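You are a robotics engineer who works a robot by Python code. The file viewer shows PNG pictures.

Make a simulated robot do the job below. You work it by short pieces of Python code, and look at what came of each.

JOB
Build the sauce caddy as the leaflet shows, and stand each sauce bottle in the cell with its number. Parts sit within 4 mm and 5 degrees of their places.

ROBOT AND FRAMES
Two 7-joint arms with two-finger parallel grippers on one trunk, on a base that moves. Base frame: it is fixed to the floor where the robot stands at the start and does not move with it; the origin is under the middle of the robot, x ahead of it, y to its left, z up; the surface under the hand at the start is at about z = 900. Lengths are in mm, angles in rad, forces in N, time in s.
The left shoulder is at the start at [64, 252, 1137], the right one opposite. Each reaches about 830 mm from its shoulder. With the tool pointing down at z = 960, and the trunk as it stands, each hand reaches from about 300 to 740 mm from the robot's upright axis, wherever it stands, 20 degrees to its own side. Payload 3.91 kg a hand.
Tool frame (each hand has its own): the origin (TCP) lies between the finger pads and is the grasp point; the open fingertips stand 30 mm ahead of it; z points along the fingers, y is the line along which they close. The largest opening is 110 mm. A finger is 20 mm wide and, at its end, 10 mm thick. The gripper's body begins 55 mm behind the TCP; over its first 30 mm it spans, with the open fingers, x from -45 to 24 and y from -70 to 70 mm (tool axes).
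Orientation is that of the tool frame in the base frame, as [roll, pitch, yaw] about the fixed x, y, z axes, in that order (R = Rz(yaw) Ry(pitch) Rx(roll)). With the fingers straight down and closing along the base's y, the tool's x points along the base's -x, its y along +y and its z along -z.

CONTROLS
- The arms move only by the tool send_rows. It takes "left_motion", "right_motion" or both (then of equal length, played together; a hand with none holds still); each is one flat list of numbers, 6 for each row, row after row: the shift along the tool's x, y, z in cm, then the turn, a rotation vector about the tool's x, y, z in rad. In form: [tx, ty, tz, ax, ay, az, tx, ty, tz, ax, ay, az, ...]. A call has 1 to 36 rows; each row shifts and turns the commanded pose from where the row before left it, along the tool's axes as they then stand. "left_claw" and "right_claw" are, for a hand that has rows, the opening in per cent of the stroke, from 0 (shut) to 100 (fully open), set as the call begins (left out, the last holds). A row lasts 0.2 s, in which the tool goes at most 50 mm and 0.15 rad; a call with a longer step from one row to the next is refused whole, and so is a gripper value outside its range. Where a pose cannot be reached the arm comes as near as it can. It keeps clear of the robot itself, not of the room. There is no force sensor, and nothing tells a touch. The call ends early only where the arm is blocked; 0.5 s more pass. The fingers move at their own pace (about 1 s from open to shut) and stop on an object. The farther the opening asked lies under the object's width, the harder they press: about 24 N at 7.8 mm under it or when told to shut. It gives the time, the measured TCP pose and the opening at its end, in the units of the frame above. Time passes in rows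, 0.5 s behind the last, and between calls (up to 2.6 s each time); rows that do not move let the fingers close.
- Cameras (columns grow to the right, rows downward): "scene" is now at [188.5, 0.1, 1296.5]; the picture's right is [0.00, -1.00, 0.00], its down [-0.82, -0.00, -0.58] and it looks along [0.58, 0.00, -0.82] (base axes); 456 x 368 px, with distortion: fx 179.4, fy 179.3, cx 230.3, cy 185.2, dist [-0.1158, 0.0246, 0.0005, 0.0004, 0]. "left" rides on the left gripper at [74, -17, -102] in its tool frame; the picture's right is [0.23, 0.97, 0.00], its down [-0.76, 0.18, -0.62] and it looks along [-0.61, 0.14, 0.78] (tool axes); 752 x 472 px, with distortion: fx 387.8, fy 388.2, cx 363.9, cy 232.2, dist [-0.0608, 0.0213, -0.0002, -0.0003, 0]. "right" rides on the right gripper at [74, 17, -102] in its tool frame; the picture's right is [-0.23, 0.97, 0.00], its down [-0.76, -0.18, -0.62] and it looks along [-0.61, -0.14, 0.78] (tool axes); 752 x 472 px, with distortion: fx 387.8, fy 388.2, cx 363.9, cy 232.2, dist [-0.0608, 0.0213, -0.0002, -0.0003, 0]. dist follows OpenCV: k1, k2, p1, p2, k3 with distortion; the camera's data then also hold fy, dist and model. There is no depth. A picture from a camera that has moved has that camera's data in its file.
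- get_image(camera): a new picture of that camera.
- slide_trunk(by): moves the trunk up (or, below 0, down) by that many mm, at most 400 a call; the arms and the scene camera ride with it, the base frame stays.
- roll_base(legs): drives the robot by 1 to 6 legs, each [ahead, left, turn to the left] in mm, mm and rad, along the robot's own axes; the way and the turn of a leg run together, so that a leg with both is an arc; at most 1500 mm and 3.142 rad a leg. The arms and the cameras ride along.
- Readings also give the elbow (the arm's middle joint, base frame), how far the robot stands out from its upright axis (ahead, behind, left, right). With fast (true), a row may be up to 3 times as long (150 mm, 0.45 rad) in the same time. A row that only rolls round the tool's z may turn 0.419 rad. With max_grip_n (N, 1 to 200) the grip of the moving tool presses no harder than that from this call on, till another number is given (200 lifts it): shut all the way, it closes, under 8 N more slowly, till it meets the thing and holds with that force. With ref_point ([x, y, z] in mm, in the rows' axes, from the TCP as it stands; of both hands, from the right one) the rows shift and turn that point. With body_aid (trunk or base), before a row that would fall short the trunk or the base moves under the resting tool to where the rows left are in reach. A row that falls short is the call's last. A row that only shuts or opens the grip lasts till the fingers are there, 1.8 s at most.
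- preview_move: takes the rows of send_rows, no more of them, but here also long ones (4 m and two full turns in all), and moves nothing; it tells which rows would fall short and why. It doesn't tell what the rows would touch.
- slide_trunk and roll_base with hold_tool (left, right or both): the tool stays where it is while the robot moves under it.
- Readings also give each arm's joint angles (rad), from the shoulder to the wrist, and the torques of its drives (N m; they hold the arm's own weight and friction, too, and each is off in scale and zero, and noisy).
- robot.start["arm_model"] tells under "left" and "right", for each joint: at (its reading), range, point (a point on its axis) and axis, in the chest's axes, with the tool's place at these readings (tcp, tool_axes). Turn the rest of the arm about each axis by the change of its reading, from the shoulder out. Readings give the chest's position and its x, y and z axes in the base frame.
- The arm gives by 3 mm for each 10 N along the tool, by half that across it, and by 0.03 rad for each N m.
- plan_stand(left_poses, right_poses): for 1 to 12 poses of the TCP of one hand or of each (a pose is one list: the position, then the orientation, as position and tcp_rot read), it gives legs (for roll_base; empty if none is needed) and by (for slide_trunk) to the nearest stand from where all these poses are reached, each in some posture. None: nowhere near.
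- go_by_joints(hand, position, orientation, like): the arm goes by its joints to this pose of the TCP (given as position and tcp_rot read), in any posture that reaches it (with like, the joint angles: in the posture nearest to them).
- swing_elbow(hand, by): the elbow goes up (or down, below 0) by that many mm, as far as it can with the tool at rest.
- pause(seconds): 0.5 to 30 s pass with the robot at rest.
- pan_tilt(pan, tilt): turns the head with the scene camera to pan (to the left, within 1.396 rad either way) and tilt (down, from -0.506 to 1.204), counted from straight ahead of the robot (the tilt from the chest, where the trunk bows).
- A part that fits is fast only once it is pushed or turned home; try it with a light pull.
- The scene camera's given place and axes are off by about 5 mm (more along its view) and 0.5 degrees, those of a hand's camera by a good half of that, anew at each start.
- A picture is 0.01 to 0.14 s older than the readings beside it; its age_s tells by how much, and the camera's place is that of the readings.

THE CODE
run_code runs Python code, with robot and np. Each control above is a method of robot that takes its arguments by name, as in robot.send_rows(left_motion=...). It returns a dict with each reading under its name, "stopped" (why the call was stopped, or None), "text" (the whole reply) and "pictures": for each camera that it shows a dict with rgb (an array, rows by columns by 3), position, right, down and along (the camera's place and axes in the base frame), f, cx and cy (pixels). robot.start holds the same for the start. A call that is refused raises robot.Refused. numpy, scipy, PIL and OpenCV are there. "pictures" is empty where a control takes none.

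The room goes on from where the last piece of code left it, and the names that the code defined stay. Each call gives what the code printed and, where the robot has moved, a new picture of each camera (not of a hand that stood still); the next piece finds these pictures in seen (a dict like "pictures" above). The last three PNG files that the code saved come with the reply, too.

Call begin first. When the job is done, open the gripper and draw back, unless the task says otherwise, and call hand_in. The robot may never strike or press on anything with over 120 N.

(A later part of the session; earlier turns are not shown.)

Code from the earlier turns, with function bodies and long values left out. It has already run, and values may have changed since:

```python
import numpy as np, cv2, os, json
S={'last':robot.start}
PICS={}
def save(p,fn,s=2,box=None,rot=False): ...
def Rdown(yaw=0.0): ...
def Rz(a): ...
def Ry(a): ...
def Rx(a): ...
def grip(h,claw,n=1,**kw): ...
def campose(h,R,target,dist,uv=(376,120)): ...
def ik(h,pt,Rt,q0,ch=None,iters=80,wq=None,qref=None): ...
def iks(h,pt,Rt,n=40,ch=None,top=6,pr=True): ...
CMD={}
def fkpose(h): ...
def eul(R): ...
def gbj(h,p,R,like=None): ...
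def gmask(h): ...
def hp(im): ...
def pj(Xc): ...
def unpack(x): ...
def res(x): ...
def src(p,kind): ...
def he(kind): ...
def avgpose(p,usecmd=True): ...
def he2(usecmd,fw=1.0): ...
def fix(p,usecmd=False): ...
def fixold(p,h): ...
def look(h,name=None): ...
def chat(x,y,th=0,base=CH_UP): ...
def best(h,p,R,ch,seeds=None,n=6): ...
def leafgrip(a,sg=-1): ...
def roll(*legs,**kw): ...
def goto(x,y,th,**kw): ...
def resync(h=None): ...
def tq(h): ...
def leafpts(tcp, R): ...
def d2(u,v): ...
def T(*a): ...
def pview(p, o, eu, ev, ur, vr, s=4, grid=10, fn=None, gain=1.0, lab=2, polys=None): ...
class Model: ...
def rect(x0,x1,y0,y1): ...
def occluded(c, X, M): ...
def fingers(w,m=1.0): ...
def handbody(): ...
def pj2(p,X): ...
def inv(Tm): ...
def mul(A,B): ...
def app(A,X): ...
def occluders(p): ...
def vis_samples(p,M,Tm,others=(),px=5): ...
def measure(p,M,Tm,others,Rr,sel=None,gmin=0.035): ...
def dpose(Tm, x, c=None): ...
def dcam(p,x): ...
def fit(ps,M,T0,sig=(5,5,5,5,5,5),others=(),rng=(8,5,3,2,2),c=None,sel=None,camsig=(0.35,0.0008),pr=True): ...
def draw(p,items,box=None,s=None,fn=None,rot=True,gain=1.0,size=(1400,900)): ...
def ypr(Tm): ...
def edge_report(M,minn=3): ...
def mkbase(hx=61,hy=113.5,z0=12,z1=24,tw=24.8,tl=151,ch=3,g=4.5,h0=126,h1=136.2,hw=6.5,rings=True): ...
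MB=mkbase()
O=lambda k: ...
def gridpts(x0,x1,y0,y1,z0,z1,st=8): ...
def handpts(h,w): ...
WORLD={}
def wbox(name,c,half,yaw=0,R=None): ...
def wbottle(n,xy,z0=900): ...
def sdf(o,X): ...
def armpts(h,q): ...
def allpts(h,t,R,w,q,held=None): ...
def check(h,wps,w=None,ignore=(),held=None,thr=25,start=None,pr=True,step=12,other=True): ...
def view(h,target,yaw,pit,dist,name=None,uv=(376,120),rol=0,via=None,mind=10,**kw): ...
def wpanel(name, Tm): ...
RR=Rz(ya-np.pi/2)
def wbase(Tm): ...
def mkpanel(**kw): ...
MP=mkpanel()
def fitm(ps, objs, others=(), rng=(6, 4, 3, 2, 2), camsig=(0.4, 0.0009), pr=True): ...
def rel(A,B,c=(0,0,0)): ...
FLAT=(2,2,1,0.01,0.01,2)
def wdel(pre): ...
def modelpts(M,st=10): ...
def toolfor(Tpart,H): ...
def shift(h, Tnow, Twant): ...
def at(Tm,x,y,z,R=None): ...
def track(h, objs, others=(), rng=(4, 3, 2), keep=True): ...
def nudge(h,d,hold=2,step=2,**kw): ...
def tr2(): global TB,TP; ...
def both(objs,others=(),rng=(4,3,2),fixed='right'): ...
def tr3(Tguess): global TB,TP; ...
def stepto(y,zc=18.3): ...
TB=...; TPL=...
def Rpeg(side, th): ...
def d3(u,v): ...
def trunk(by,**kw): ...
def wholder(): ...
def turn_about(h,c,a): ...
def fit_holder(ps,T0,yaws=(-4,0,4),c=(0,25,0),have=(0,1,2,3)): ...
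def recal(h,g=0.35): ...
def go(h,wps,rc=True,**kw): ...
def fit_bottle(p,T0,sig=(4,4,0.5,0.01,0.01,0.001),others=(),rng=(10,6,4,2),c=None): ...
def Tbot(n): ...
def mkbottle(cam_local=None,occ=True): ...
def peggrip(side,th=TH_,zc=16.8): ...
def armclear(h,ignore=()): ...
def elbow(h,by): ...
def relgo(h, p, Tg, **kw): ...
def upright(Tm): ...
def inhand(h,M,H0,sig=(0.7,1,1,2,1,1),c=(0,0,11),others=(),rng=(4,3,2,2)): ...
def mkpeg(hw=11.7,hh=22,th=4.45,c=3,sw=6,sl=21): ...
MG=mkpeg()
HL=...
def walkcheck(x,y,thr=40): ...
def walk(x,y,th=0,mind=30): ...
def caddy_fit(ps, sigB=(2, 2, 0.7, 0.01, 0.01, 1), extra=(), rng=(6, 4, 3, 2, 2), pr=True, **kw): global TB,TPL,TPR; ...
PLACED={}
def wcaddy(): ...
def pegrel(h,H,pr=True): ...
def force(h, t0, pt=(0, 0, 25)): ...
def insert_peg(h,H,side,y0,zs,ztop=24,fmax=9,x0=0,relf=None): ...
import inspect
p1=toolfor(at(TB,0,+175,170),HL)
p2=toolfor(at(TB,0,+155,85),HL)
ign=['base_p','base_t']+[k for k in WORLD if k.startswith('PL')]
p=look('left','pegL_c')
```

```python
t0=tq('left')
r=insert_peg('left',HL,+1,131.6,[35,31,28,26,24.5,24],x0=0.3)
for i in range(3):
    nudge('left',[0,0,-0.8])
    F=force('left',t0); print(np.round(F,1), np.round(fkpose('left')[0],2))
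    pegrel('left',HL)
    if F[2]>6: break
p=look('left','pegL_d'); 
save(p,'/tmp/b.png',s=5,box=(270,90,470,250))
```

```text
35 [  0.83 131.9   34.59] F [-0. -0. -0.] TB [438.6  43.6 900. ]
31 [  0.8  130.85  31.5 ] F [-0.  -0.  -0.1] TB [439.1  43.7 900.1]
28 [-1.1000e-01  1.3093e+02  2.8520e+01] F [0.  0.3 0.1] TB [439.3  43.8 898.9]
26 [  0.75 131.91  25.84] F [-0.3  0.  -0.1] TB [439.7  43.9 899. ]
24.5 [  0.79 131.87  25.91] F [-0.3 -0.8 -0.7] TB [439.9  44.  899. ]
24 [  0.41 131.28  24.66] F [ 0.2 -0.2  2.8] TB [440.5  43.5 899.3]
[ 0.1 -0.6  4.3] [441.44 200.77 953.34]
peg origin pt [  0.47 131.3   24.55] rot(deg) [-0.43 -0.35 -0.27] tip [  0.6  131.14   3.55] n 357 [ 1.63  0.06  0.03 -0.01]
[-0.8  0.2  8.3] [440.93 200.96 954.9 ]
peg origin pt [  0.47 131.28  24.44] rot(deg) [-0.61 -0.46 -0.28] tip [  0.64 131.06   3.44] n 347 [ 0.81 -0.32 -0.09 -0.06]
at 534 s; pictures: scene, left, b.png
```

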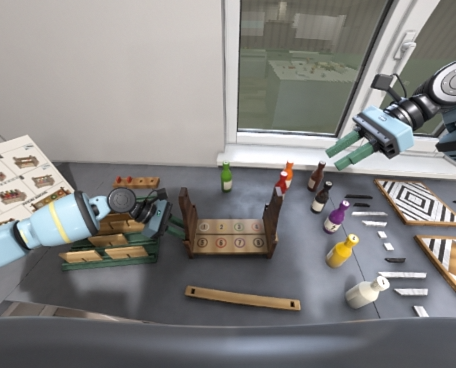

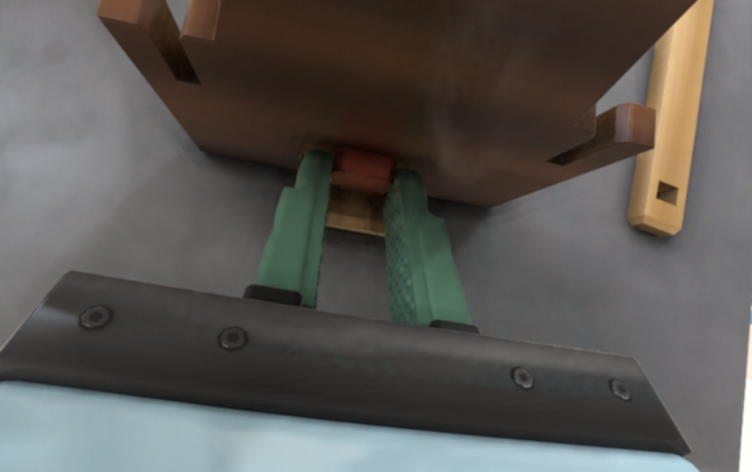

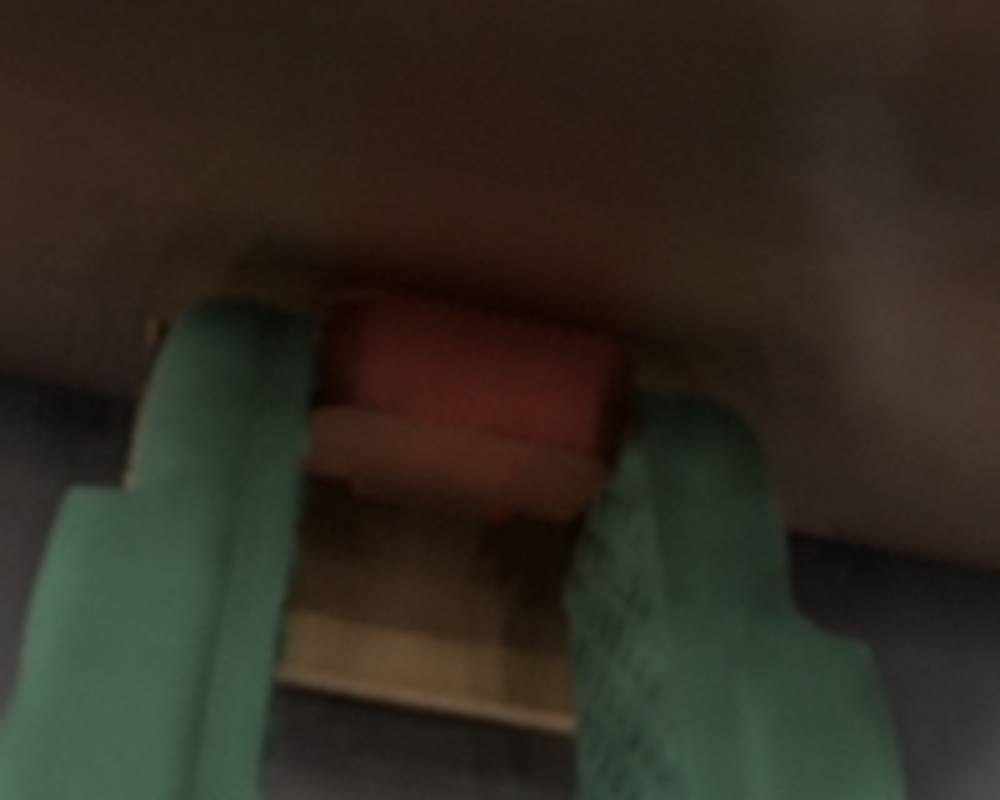

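```python
nudge('left',[0,0,2.2])
grip('left',33,2)
p0,R0=CMD['left']
go('left',[(p0+np.array([0,22,22]),R0)],ignore=['base_p','base_t']+[k for k in WORLD if k.startswith('PL')],mind=2,step=8)
p=look('left','pegL_done'); save(p,'/tmp/a.png',s=4,box=(250,40,500,240))
PLACED['pegBL']=(MG,(np.array([0,131.4,24.3]),np.eye(3)))
p0,R0=CMD['left']
go('left',[(p0+np.array([0,20,120]),R0),(p0+np.array([0,70,240]),R0)],mind=5)
print({k:v for k,v in WORLD.items() if k in('rail1','rail2','long','crossM','crossR','crossL','rack','holder')})
print(RR)
```

```text
left w 36.8
left at [441.3 222.  976.2] err [ 1.5 -0.5  0.7] aerr(deg) [ 0.   0.  -0.3] w 36.8 elb [216.0, 562.0, 1150.6]
left at [ 441.3  292.9 1216.6] err [0.9 0.6 0.9] aerr(deg) [ 0.   0.1 -0.2] w 36.8 elb [201.3, 588.4, 1238.2]
{'rail2': ('b', array([539.07080421, 447.3175193 , 931.        ]), array([140.,   3.,  26.]), array([[ 0.1391731 ,  0.99026807,  0.        ],
       [-0.99026807,  0.1391731 , -0.        ],
       [-0.        ,  0.        ,  1.        ]])), 'rail1': ('b', array([493., 440., 931.]), array([140.,   3.,  26.]), array([[ 0.1391731 ,  0.99026807,  0.        ],
       [-0.99026807,  0.1391731 , -0.        ],
       [-0.        ,  0.        ,  1.        ]])), 'long': ('b', array([446.27080421, 433.7175193 , 939.        ]), array([113.,   3.,  34.]), array([[ 0.1391731 ,  0.99026807,  0.        ],
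       [-0.99026807,  0.1391731 , -0.        ],
       [-0.        ,  0.        ,  1.        ]])), 'crossM': ('b', array([400. , 426.5, 936. ]), array([55.,  3., 33.]), array([[ 0.1391731 ,  0.99026807,  0.        ],
       [-0.99026807,  0.1391731 , -0.        ],
       [-0.        ,  0.        ,  1.        ]])), 'crossR': ('b', array([362., 351., 936.]), array([55.,  3., 33.]), array([[ 0.1391731 ,  0.99026807,  0.        ],
       [-0.99026807,  0.1391731 , -0.        ],
       [-0.        ,  0.        ,  1.        ]])), 'crossL': ('b', array([343., 488., 936.]), array([55.,  3., 33.]), array([[ 0.1391731 ,  0.99026807,  0.        ],
       [-0.99026807,  0.1391731 , -0.        ],
       [-0.        ,  0.        ,  1.        ]])), 'rack': ('b', array([474., 441., 907.]), array([152., 152.,   8.]), array([[ 0.1391731 ,  0.99026807,  0.        ],
       [-0.99026807,  0.1391731 , -0.        ],
       [-0.        ,  0.        ,  1.        ]])), 'holder': ('b', array([702.15497993, 459.86697801, 911.21373138]), array([ 25., 100.,  11.]), array([[ 9.99863169e-01, -1.65421513e-02,  2.12758979e-06],
       [ 1.65421513e-02,  9.99863169e-01,  9.18264396e-07],
       [-2.14248874e-06, -8.82943837e-07,  1.00000000e+00]]))}
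[[ 0.1391731   0.99026807  0.        ]
 [-0.99026807  0.1391731  -0.        ]
 [-0.          0.          1.        ]]
at 539 s; pictures: scene, left, a.png
```

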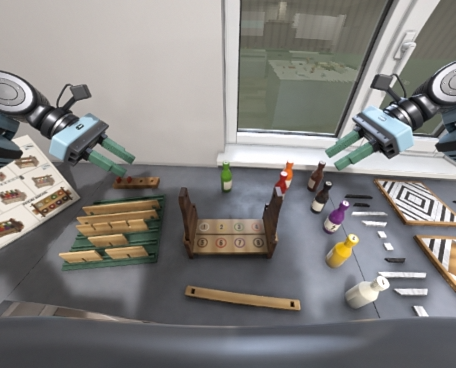

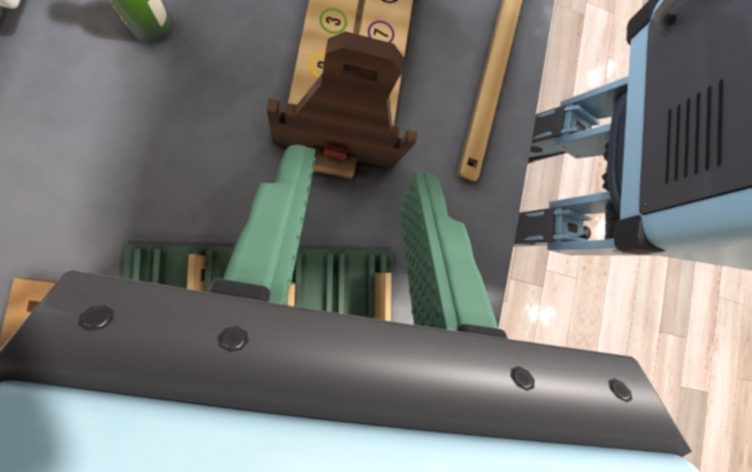

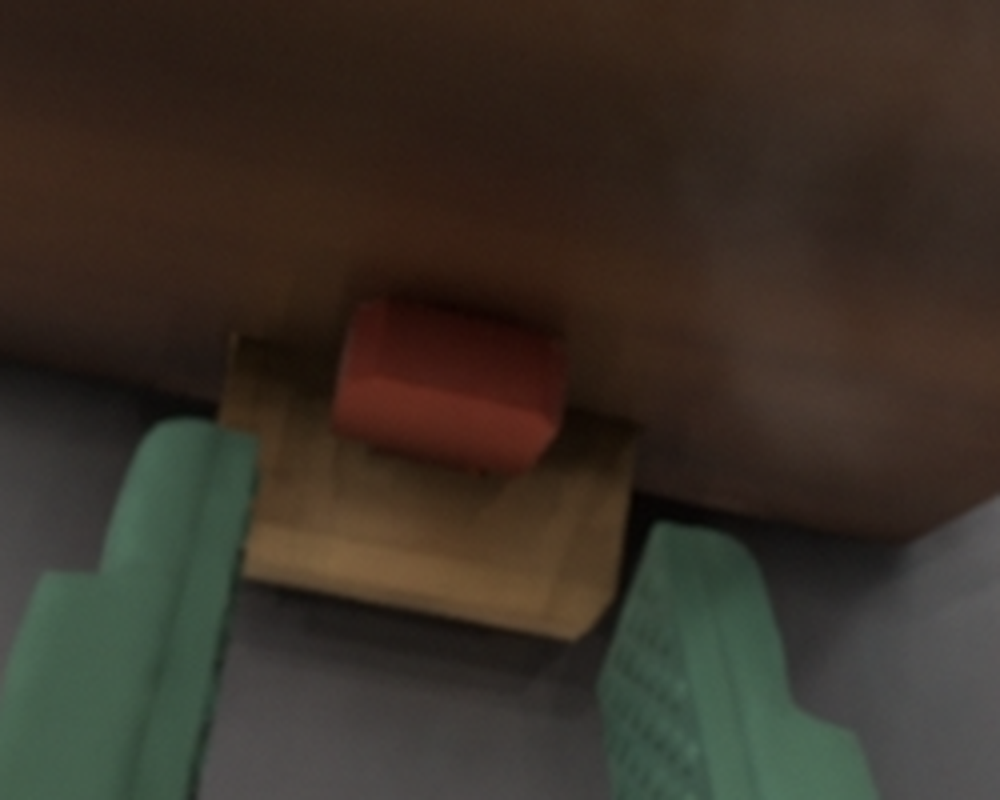

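```python
print(np.round(Rdown(0),2)); print(np.round(Rdown(np.pi/2),2))
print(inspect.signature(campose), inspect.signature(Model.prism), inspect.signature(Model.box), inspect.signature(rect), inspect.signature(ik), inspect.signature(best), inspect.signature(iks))
print(PICS.keys())
sheet_=[]
for k in ['rk0','rk1','rk2','rk3','rk4']:
    sheet_.append(PICS[k]['rgb'])
from PIL import Image
im=np.vstack([np.hstack(sheet_[:2]),np.hstack(sheet_[2:4]),np.hstack([sheet_[4],sheet_[4]*0])])
Image.fromarray(im).save('/tmp/a.png')
```

```text
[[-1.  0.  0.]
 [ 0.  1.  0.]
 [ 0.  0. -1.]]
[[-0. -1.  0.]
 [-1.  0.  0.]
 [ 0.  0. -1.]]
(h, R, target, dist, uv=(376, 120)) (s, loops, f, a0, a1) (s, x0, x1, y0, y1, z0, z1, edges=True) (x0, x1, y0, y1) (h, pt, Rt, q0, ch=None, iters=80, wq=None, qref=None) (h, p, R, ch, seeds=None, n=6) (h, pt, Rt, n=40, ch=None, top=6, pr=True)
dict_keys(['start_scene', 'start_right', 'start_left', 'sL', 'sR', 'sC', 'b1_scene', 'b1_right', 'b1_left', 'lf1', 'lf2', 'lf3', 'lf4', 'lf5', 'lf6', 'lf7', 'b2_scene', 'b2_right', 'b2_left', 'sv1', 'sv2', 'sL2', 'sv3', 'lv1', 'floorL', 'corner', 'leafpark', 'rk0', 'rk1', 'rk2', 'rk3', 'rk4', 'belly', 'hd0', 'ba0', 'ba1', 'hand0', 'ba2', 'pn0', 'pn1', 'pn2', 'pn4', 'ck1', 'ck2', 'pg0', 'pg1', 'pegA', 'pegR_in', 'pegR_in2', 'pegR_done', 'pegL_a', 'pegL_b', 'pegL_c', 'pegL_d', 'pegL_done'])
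at 539 s; pictures: a.png
```

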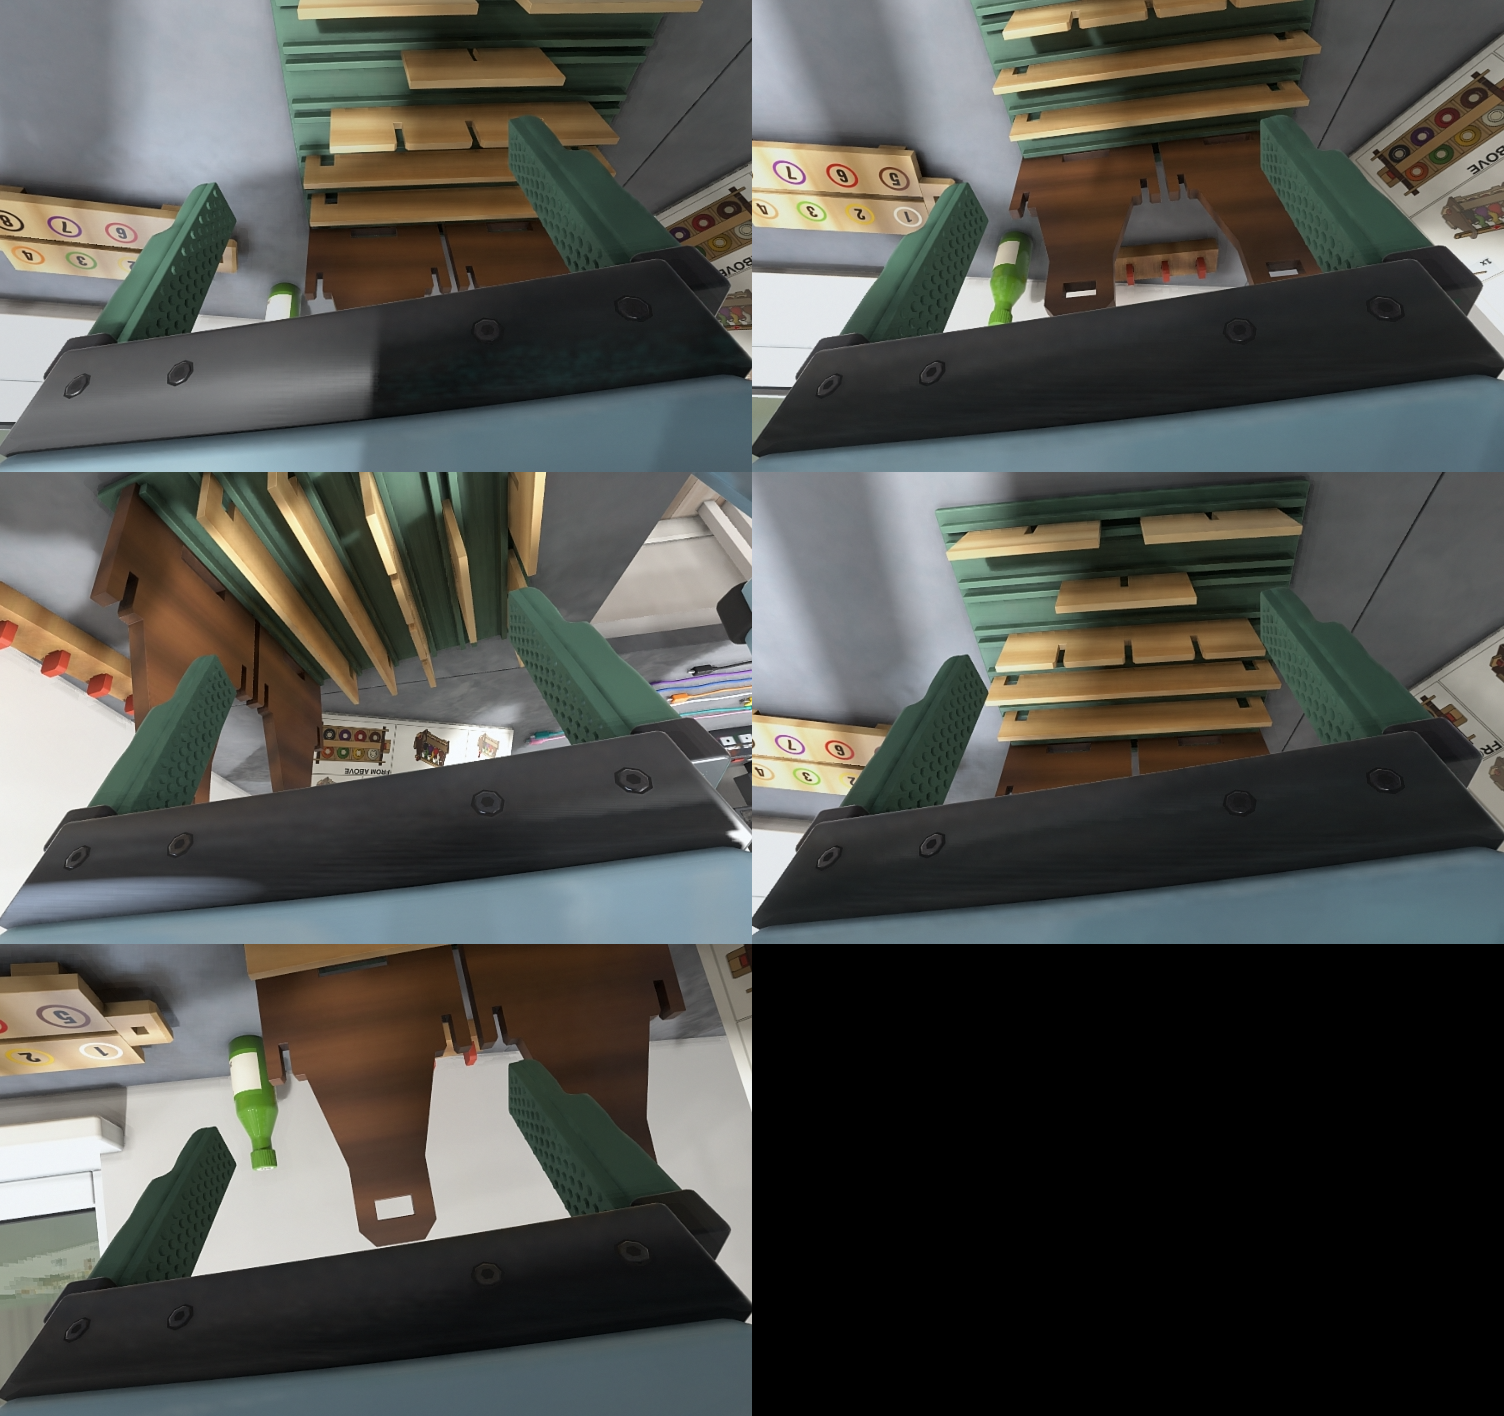

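```python
import dis,io
print(MP.__dict__.keys())
def src(f):
    s=io.StringIO(); dis.dis(f,file=s); return s.getvalue()
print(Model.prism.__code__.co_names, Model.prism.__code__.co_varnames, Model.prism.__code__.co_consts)
print([m for m in dir(Model) if not m.startswith('__')])
for k,v in MP.__dict__.items():
    try: print(k,len(v), v[0])
    except Exception as e: print(k,v)
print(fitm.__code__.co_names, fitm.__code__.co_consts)
print(FLAT)
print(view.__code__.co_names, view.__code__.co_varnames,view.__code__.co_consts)
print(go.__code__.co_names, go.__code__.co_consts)
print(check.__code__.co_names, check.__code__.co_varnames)
```

```text
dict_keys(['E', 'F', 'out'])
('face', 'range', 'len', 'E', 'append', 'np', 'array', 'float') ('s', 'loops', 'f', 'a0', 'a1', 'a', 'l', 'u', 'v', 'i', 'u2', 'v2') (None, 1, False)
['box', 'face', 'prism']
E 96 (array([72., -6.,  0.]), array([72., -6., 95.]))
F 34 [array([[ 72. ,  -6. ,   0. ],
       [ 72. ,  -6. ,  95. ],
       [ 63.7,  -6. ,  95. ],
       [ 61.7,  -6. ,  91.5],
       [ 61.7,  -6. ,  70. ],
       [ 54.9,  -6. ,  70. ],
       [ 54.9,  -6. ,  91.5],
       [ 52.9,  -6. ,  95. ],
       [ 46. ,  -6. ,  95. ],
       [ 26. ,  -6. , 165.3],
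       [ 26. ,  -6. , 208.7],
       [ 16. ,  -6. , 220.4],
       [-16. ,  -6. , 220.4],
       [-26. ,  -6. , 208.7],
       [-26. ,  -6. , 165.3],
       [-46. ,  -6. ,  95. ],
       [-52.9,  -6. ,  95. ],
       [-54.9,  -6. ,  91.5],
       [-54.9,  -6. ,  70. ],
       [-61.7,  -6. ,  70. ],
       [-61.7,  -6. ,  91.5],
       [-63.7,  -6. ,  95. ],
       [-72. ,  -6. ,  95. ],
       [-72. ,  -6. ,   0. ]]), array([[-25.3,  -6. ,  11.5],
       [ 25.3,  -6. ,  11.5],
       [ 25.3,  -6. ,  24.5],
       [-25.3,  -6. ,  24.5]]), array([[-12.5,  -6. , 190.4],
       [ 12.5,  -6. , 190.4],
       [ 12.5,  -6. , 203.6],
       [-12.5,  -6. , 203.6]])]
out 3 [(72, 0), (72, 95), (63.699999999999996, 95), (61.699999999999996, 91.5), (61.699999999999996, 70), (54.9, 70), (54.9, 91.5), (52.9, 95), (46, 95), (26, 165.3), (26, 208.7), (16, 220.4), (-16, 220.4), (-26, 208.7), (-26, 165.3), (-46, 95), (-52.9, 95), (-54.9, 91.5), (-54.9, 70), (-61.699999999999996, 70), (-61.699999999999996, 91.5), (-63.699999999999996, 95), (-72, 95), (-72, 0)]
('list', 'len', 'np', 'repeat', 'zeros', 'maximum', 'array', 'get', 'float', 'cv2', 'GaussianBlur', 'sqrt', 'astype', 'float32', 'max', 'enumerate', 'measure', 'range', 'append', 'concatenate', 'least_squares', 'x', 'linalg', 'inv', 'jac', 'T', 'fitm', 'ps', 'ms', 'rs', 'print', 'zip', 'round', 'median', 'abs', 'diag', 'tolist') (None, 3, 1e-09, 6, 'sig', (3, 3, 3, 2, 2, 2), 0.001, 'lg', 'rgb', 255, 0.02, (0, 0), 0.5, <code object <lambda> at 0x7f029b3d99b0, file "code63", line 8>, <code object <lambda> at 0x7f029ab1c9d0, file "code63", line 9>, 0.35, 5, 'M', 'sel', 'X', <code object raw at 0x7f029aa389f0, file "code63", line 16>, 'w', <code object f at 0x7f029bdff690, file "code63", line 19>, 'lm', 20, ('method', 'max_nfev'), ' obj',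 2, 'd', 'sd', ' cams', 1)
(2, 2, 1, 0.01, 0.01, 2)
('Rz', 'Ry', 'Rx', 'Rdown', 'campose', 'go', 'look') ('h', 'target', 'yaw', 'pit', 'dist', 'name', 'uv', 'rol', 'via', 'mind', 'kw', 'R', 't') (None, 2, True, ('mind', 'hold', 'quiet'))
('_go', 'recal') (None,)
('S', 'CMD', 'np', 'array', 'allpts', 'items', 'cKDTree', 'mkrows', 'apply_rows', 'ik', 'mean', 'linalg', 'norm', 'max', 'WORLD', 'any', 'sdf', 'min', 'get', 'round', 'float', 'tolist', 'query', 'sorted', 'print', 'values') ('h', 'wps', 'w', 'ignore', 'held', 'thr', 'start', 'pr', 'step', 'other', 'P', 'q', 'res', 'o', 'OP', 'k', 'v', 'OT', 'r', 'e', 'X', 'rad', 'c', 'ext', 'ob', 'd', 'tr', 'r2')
at 539 s; pictures: none, as the robot has not moved
```

```python
def mkrail(L=139.5,H=50,c=119.7,w=6.5,d=25,ch=2,chz=3.5,t=3):
    o=[(-L,0),(-c-w-ch,0),(-c-w,chz),(-c-w,d),(-c+w,d),(-c+w,chz),(-c+w+ch,0),(c-w-ch,0),(c-w,chz),(c-w,d),(c+w,d),(c+w,chz),(c+w+ch,0),(L,0),(L,H),(-L,H)]
    M=Model(); M.prism([o],lambda u,v,a:(a,u,v),-t,t); return M
def mklong(L=113,H=65,w=3.5,d=30,ch=2,chz=3.5,t=3,c=58.3):
    o=[(-L,0),(L,0),(L,H)]
    for y in (c,0,-c): o+=[(y+w+ch,H),(y+w,H-chz),(y+w,H-d),(y-w,H-d),(y-w,H-chz),(y-w-ch,H)]
    o+=[(-L,H)]
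    M=Model(); M.prism([o],lambda u,v,a:(a,u,v),-t,t); return M
def mkcross(L=54.5,H=60,w=3.4,d=30,ch=2,chz=3.5,t=3):
    o=[(-L,0),(-w-ch,0),(-w,chz),(-w,d),(w,d),(w,chz),(w+ch,0),(L,0),(L,H),(-L,H)]
    M=Model(); M.prism([o],lambda u,v,a:(a,u,v),-t,t); return M
MR=mkrail(); ML=mklong(); MC=mkcross()
print(MR.E[0],len(MR.E))
RK=Rz(np.radians(8.0))
TK={'rail2':(np.array([539.07,447.3,907]),RK),'rail1':(np.array([493,440,907.]),RK),'long':(np.array([446.3,433.7,907]),RK),'crossM':(np.array([400,426.5,907]),RK),'crossR':(np.array([362,351,907.]),RK),'crossL':(np.array([343,488,907.]),RK)}
MK={'rail2':MR,'rail1':MR,'long':ML,'crossM':MC,'crossR':MC,'crossL':MC}
Rv=RK@Rdown(np.pi/2)
grip('left',100,1)
go('left',[((470,430,1190),Rv@Ry(0.25))],mind=20)
pa=look('left','rkA')
draw(pa,[(MK[k],TK[k]) for k in TK],box=(0,0,752,330),s=2,fn='/tmp/a.png',rot=False)
print(S['last']['left_joints'] if 'left_joints' in S['last'] else S['last'].keys())
```

```text
(array([  -3. , -139.5,    0. ]), array([  -3. , -128.2,    0. ])) 48
left w 110.0
left at [ 469.7  431.1 1189.9] err [-0.3  1.1 -0.1] aerr(deg) [0.2 0.3 0. ] w 110.0 elb [197.2, 591.3, 1262.3]
dict_keys(['stopped', 'text', 'time_s', 'left_position', 'left_tcp_rot', 'left_width', 'left_joint angles', 'left_joint torques', 'left_elbow', 'right_position', 'right_tcp_rot', 'right_width', 'right_joint angles', 'right_joint torques', 'right_elbow', "left joints allow a turn about the tool's z of", 'trunk travel left (down, up)', 'robot x, y, heading', 'stands out', 'chest position', 'chest axes', 'head pan, tilt', 'pictures'])
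at 542 s; pictures: scene, left, a.png
```

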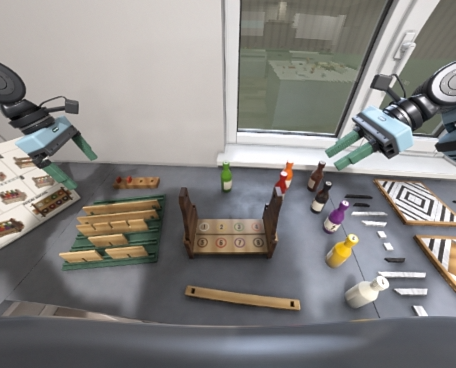

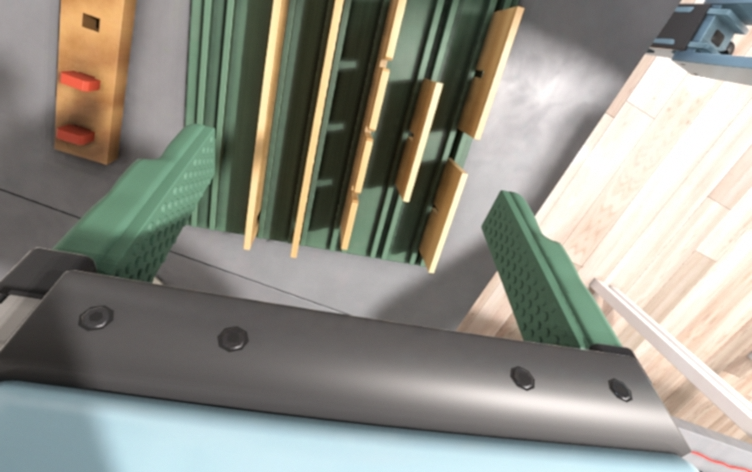

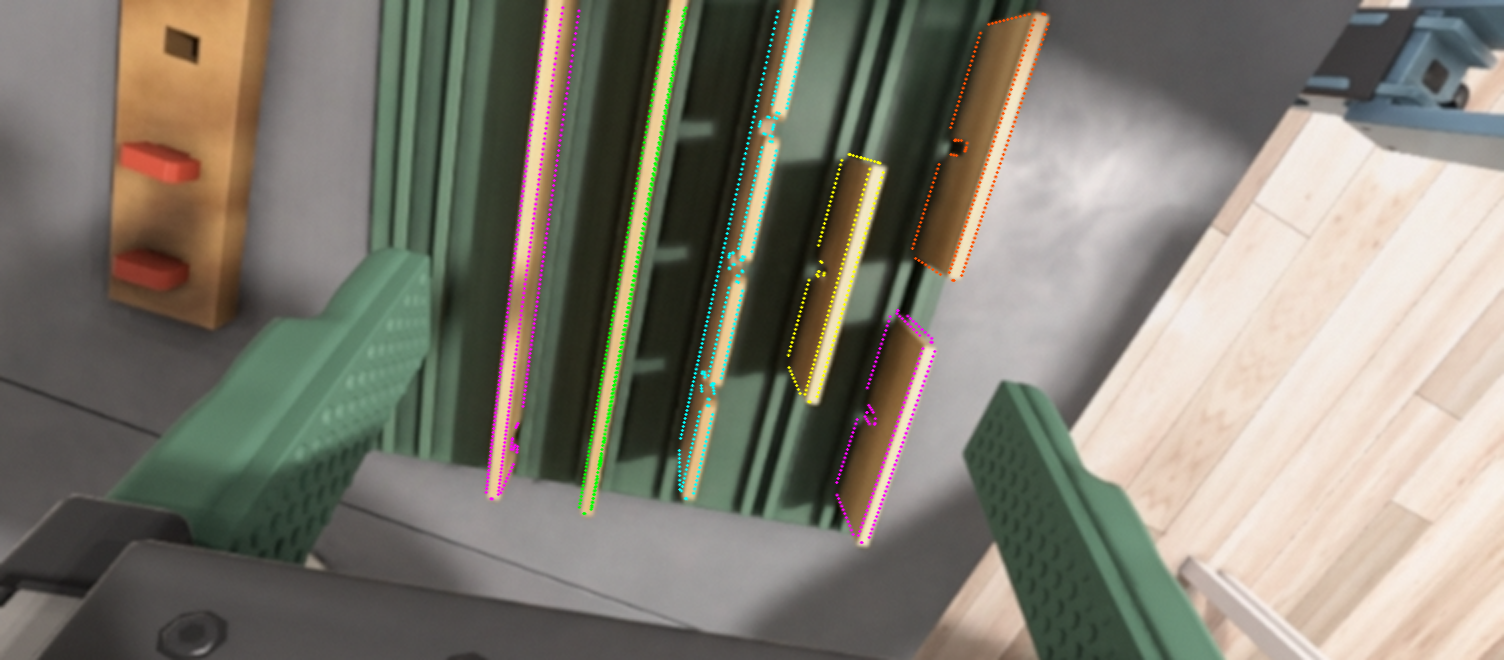

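```python
go('left',[((500,360,1130),Rv@Ry(0.2))],mind=20,quiet=True)
pb=look('left','rkB')
go('left',[((600,440,1150),Rv@Ry(0.3)@Rx(-0.35))],mind=20,quiet=True)
pc=look('left','rkC')
save(pb,'/tmp/a.png',s=1); save(pc,'/tmp/b.png',s=1)
```

```text
left hand would fall short: row 3 (row 3: joint 6 at its end (1 is at the shoulder); short by 15.0 mm and 0.035 rad; the last pose is in reach with the trunk moved by -50.0 mm; with body_aid the robot looks for a place from which the rows are in reach)
Traceback (most recent call last):
  File "code117", line 3, in <module>
    go('left',[((600,440,1150),Rv@Ry(0.3)@Rx(-0.35))],mind=20,quiet=True)
    ~~^^^^^^^^^^^^^^^^^^^^^^^^^^^^^^^^^^^^^^^^^^^^^^^^^^^^^^^^^^^^^^^^^^^
  File "code89", line 7, in go
    r=_go(h,wps,**kw)
  File "code58", line 62, in go
    if not prev(h,W,False): prev(h,W);raise RuntimeError('not in reach')
                                      ^^^^^^^^^^^^^^^^^^^^^^^^^^^^^^^^^^
RuntimeError: not in reach
at 544 s; pictures: scene, left
```

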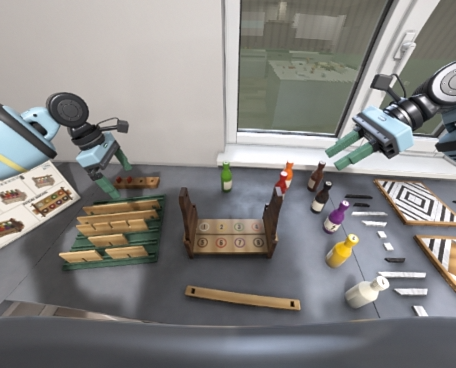

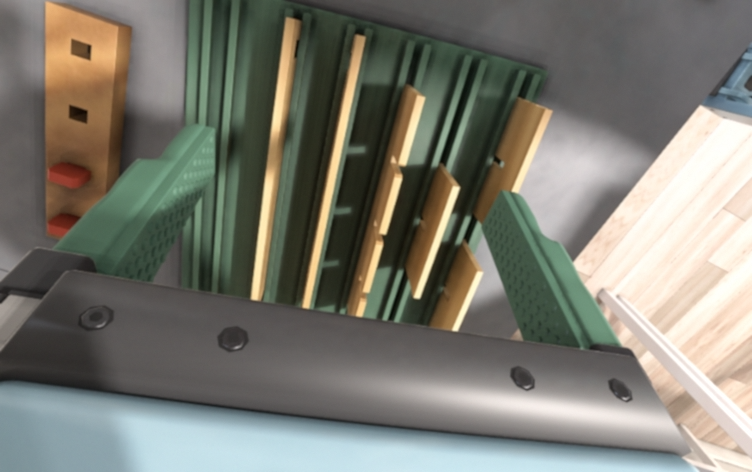

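```python
go('left',[((440,420,1110),Rv@Ry(0.25)@Rx(0.4))],mind=20,quiet=True)
pc=look('left','rkC')
save(pc,'/tmp/b.png',s=1)
import re
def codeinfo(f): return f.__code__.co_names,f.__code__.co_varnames
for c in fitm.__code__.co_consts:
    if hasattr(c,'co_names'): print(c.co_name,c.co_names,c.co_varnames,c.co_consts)
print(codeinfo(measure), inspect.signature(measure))
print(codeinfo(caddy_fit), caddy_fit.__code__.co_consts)
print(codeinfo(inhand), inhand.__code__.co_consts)
```

```text
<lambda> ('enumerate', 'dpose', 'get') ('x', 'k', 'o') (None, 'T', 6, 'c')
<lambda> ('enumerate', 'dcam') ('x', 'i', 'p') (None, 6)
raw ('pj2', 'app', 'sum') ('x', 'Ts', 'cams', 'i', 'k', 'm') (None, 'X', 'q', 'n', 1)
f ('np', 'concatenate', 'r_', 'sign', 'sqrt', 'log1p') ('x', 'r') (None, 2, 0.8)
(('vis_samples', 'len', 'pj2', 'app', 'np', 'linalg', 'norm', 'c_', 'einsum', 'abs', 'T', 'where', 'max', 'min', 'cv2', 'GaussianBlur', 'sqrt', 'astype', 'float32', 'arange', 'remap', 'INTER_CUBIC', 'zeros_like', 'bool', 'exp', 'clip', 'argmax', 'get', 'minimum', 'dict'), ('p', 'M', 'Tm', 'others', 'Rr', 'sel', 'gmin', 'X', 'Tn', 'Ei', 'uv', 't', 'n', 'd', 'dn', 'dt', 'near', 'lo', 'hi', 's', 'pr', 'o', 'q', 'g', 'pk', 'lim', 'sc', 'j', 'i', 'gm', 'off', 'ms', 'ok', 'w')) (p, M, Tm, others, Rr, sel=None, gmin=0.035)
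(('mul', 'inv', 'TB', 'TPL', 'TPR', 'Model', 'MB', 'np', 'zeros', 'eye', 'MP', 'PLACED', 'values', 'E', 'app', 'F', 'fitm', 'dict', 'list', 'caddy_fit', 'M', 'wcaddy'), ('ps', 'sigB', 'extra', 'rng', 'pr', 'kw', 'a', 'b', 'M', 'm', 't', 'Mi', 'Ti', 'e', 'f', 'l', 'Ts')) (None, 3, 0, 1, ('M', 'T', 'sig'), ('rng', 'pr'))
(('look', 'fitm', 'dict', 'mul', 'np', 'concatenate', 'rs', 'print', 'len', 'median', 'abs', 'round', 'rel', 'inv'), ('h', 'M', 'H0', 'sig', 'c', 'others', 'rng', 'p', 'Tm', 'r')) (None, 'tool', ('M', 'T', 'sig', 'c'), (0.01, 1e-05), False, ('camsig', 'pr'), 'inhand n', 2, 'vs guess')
at 545 s; pictures: scene, left, b.png
```

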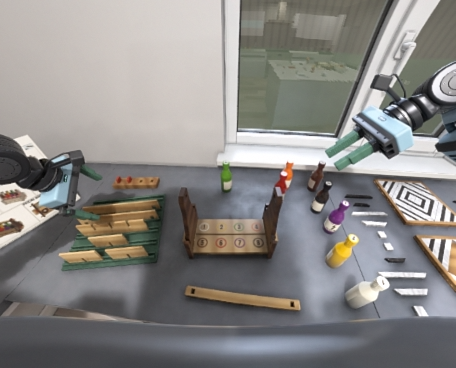

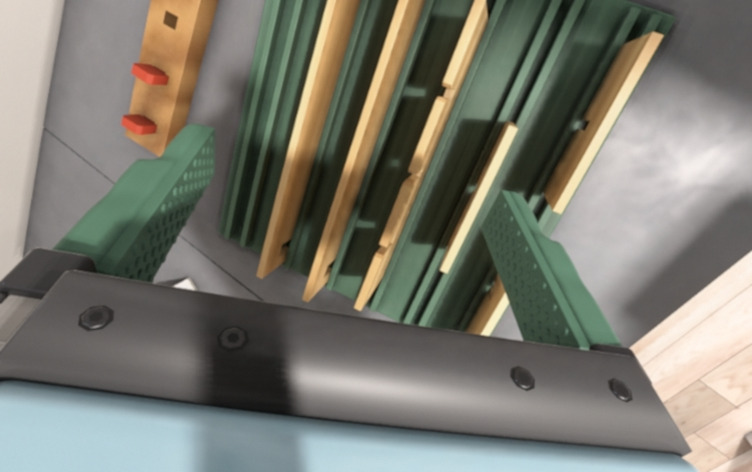

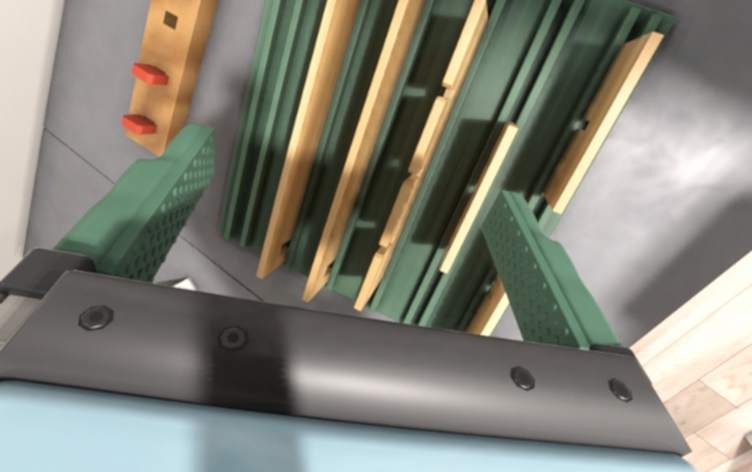

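```python
def fit_rack(ps,keys,sig=(3,3,1.5,0.2,2,1),pr=True,**kw):
    objs=[dict(M=MK[k],T=TK[k],sig=sig,c=(0,0,0),sel=lambda X:X[:,2]>20) for k in keys]
    Ts=fitm(ps,objs,pr=pr,**kw)
    for k,T in zip(keys,Ts):
        TK[k]=T; print(k,np.round(T[0],1),np.round(ypr(T[1]),2))
fit_rack([pa,pb,pc],list(TK))
for i,p in enumerate(fitm.ps):
    draw(p,[(MK[k],TK[k]) for k in TK],box=(200,0,700,330),s=3,fn='/tmp/%s.png'%'abc'[i],rot=False)
```

```text
obj 0 [(0, 102, 0.46), (1, 105, 0.51), (2, 130, 0.27)] d [ 0.34 -0.4   0.14  0.01 -0.58  0.51] sd [0.81 0.61 0.72 0.19 1.53 0.14]
 obj 1 [(0, 64, 0.49), (1, 54, 0.15), (2, 135, 0.26)] d [-0.58  0.01  0.66 -0.01  0.12  0.41] sd [0.8  0.7  0.67 0.19 1.53 0.13]
 obj 2 [(0, 88, 0.23), (1, 93, 0.27), (2, 122, 0.32)] d [-0.42 -0.41  0.74  0.04 -0.07  0.46] sd [0.65 0.46 0.6  0.19 0.92 0.12]
 obj 3 [(0, 57, 0.31), (1, 61, 0.41), (2, 57, 0.24)] d [-0.9   0.66  0.1   0.01  0.1   0.57] sd [0.91 0.49 0.74 0.2  1.45 0.31]
 obj 4 [(0, 66, 0.06), (1, 35, 0.05), (2, 94, 0.08)] d [ 0.56 -0.22 -0.35  0.   -0.26  0.35] sd [0.65 0.4  0.75 0.2  1.03 0.22]
 obj 5 [(0, 50, 0.15), (1, 34, 0.2), (2, 13, 0.11)] d [-0.44  1.75  0.19  0.    0.21  0.6 ] sd [1.   0.8  1.03 0.2  1.48 0.49]
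 cams [[-0.0, -0.0, -0.3], [-0.2, 0.1, 0.1], [0.3, -0.1, 0.1]]
Traceback (most recent call last):
  File "code119", line 6, in <module>
    fit_rack([pa,pb,pc],list(TK))
    ~~~~~~~~^^^^^^^^^^^^^^^^^^^^^
  File "code119", line 5, in fit_rack
    TK[k]=T; print(k,np.round(T[0],1),np.round(ypr(T[1]),2))
                                               ~~~^^^^^^
  File "code55", line 133, in ypr
    def ypr(Tm): return 'p '+str(Tm[0].round(2))+' rpy(deg) '+str(Rot.from_matrix(Tm[1]).as_euler('xyz',degrees=True).round(2))
                                                                  ~~~~~~~~~~~~~~~^^^^^^^
ValueError: Expected `matrix` to have shape (3, 3) or (N, 3, 3), got (3,)
at 545 s; pictures: none, as the robot has not moved
```

```python
def fit_rack(ps,keys,sig=(3,3,1.5,0.2,2,1),pr=True,**kw):
    objs=[dict(M=MK[k],T=TK[k],sig=sig,c=(0,0,0),sel=lambda X:X[:,2]>20) for k in keys]
    Ts=fitm(ps,objs,pr=pr,**kw)
    for k,T in zip(keys,Ts):
        TK[k]=T; print(k,ypr(T))
fit_rack([pa,pb,pc],list(TK),pr=False)
for i,p in enumerate(fitm.ps):
    draw(p,[(MK[k],TK[k]) for k in TK],box=(200,0,700,330),s=3,fn='/tmp/%s.png'%'abc'[i],rot=False)
```

```text
rail2 p [539.86 446.99 907.15] rpy(deg) [ 0.02 -0.79  8.32]
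rail1 p [492.42 439.92 907.68] rpy(deg) [-0.    0.06  8.23]
long p [445.96 433.21 907.78] rpy(deg) [ 0.02 -0.05  8.26]
crossM p [399.02 427.01 907.08] rpy(deg) [0.   0.06 8.32]
crossR p [362.65 350.83 906.67] rpy(deg) [ 0.  -0.2  8.2]
crossL p [342.33 489.67 907.22] rpy(deg) [0.   0.11 8.34]
at 545 s; pictures: a.png, b.png, c.png
```

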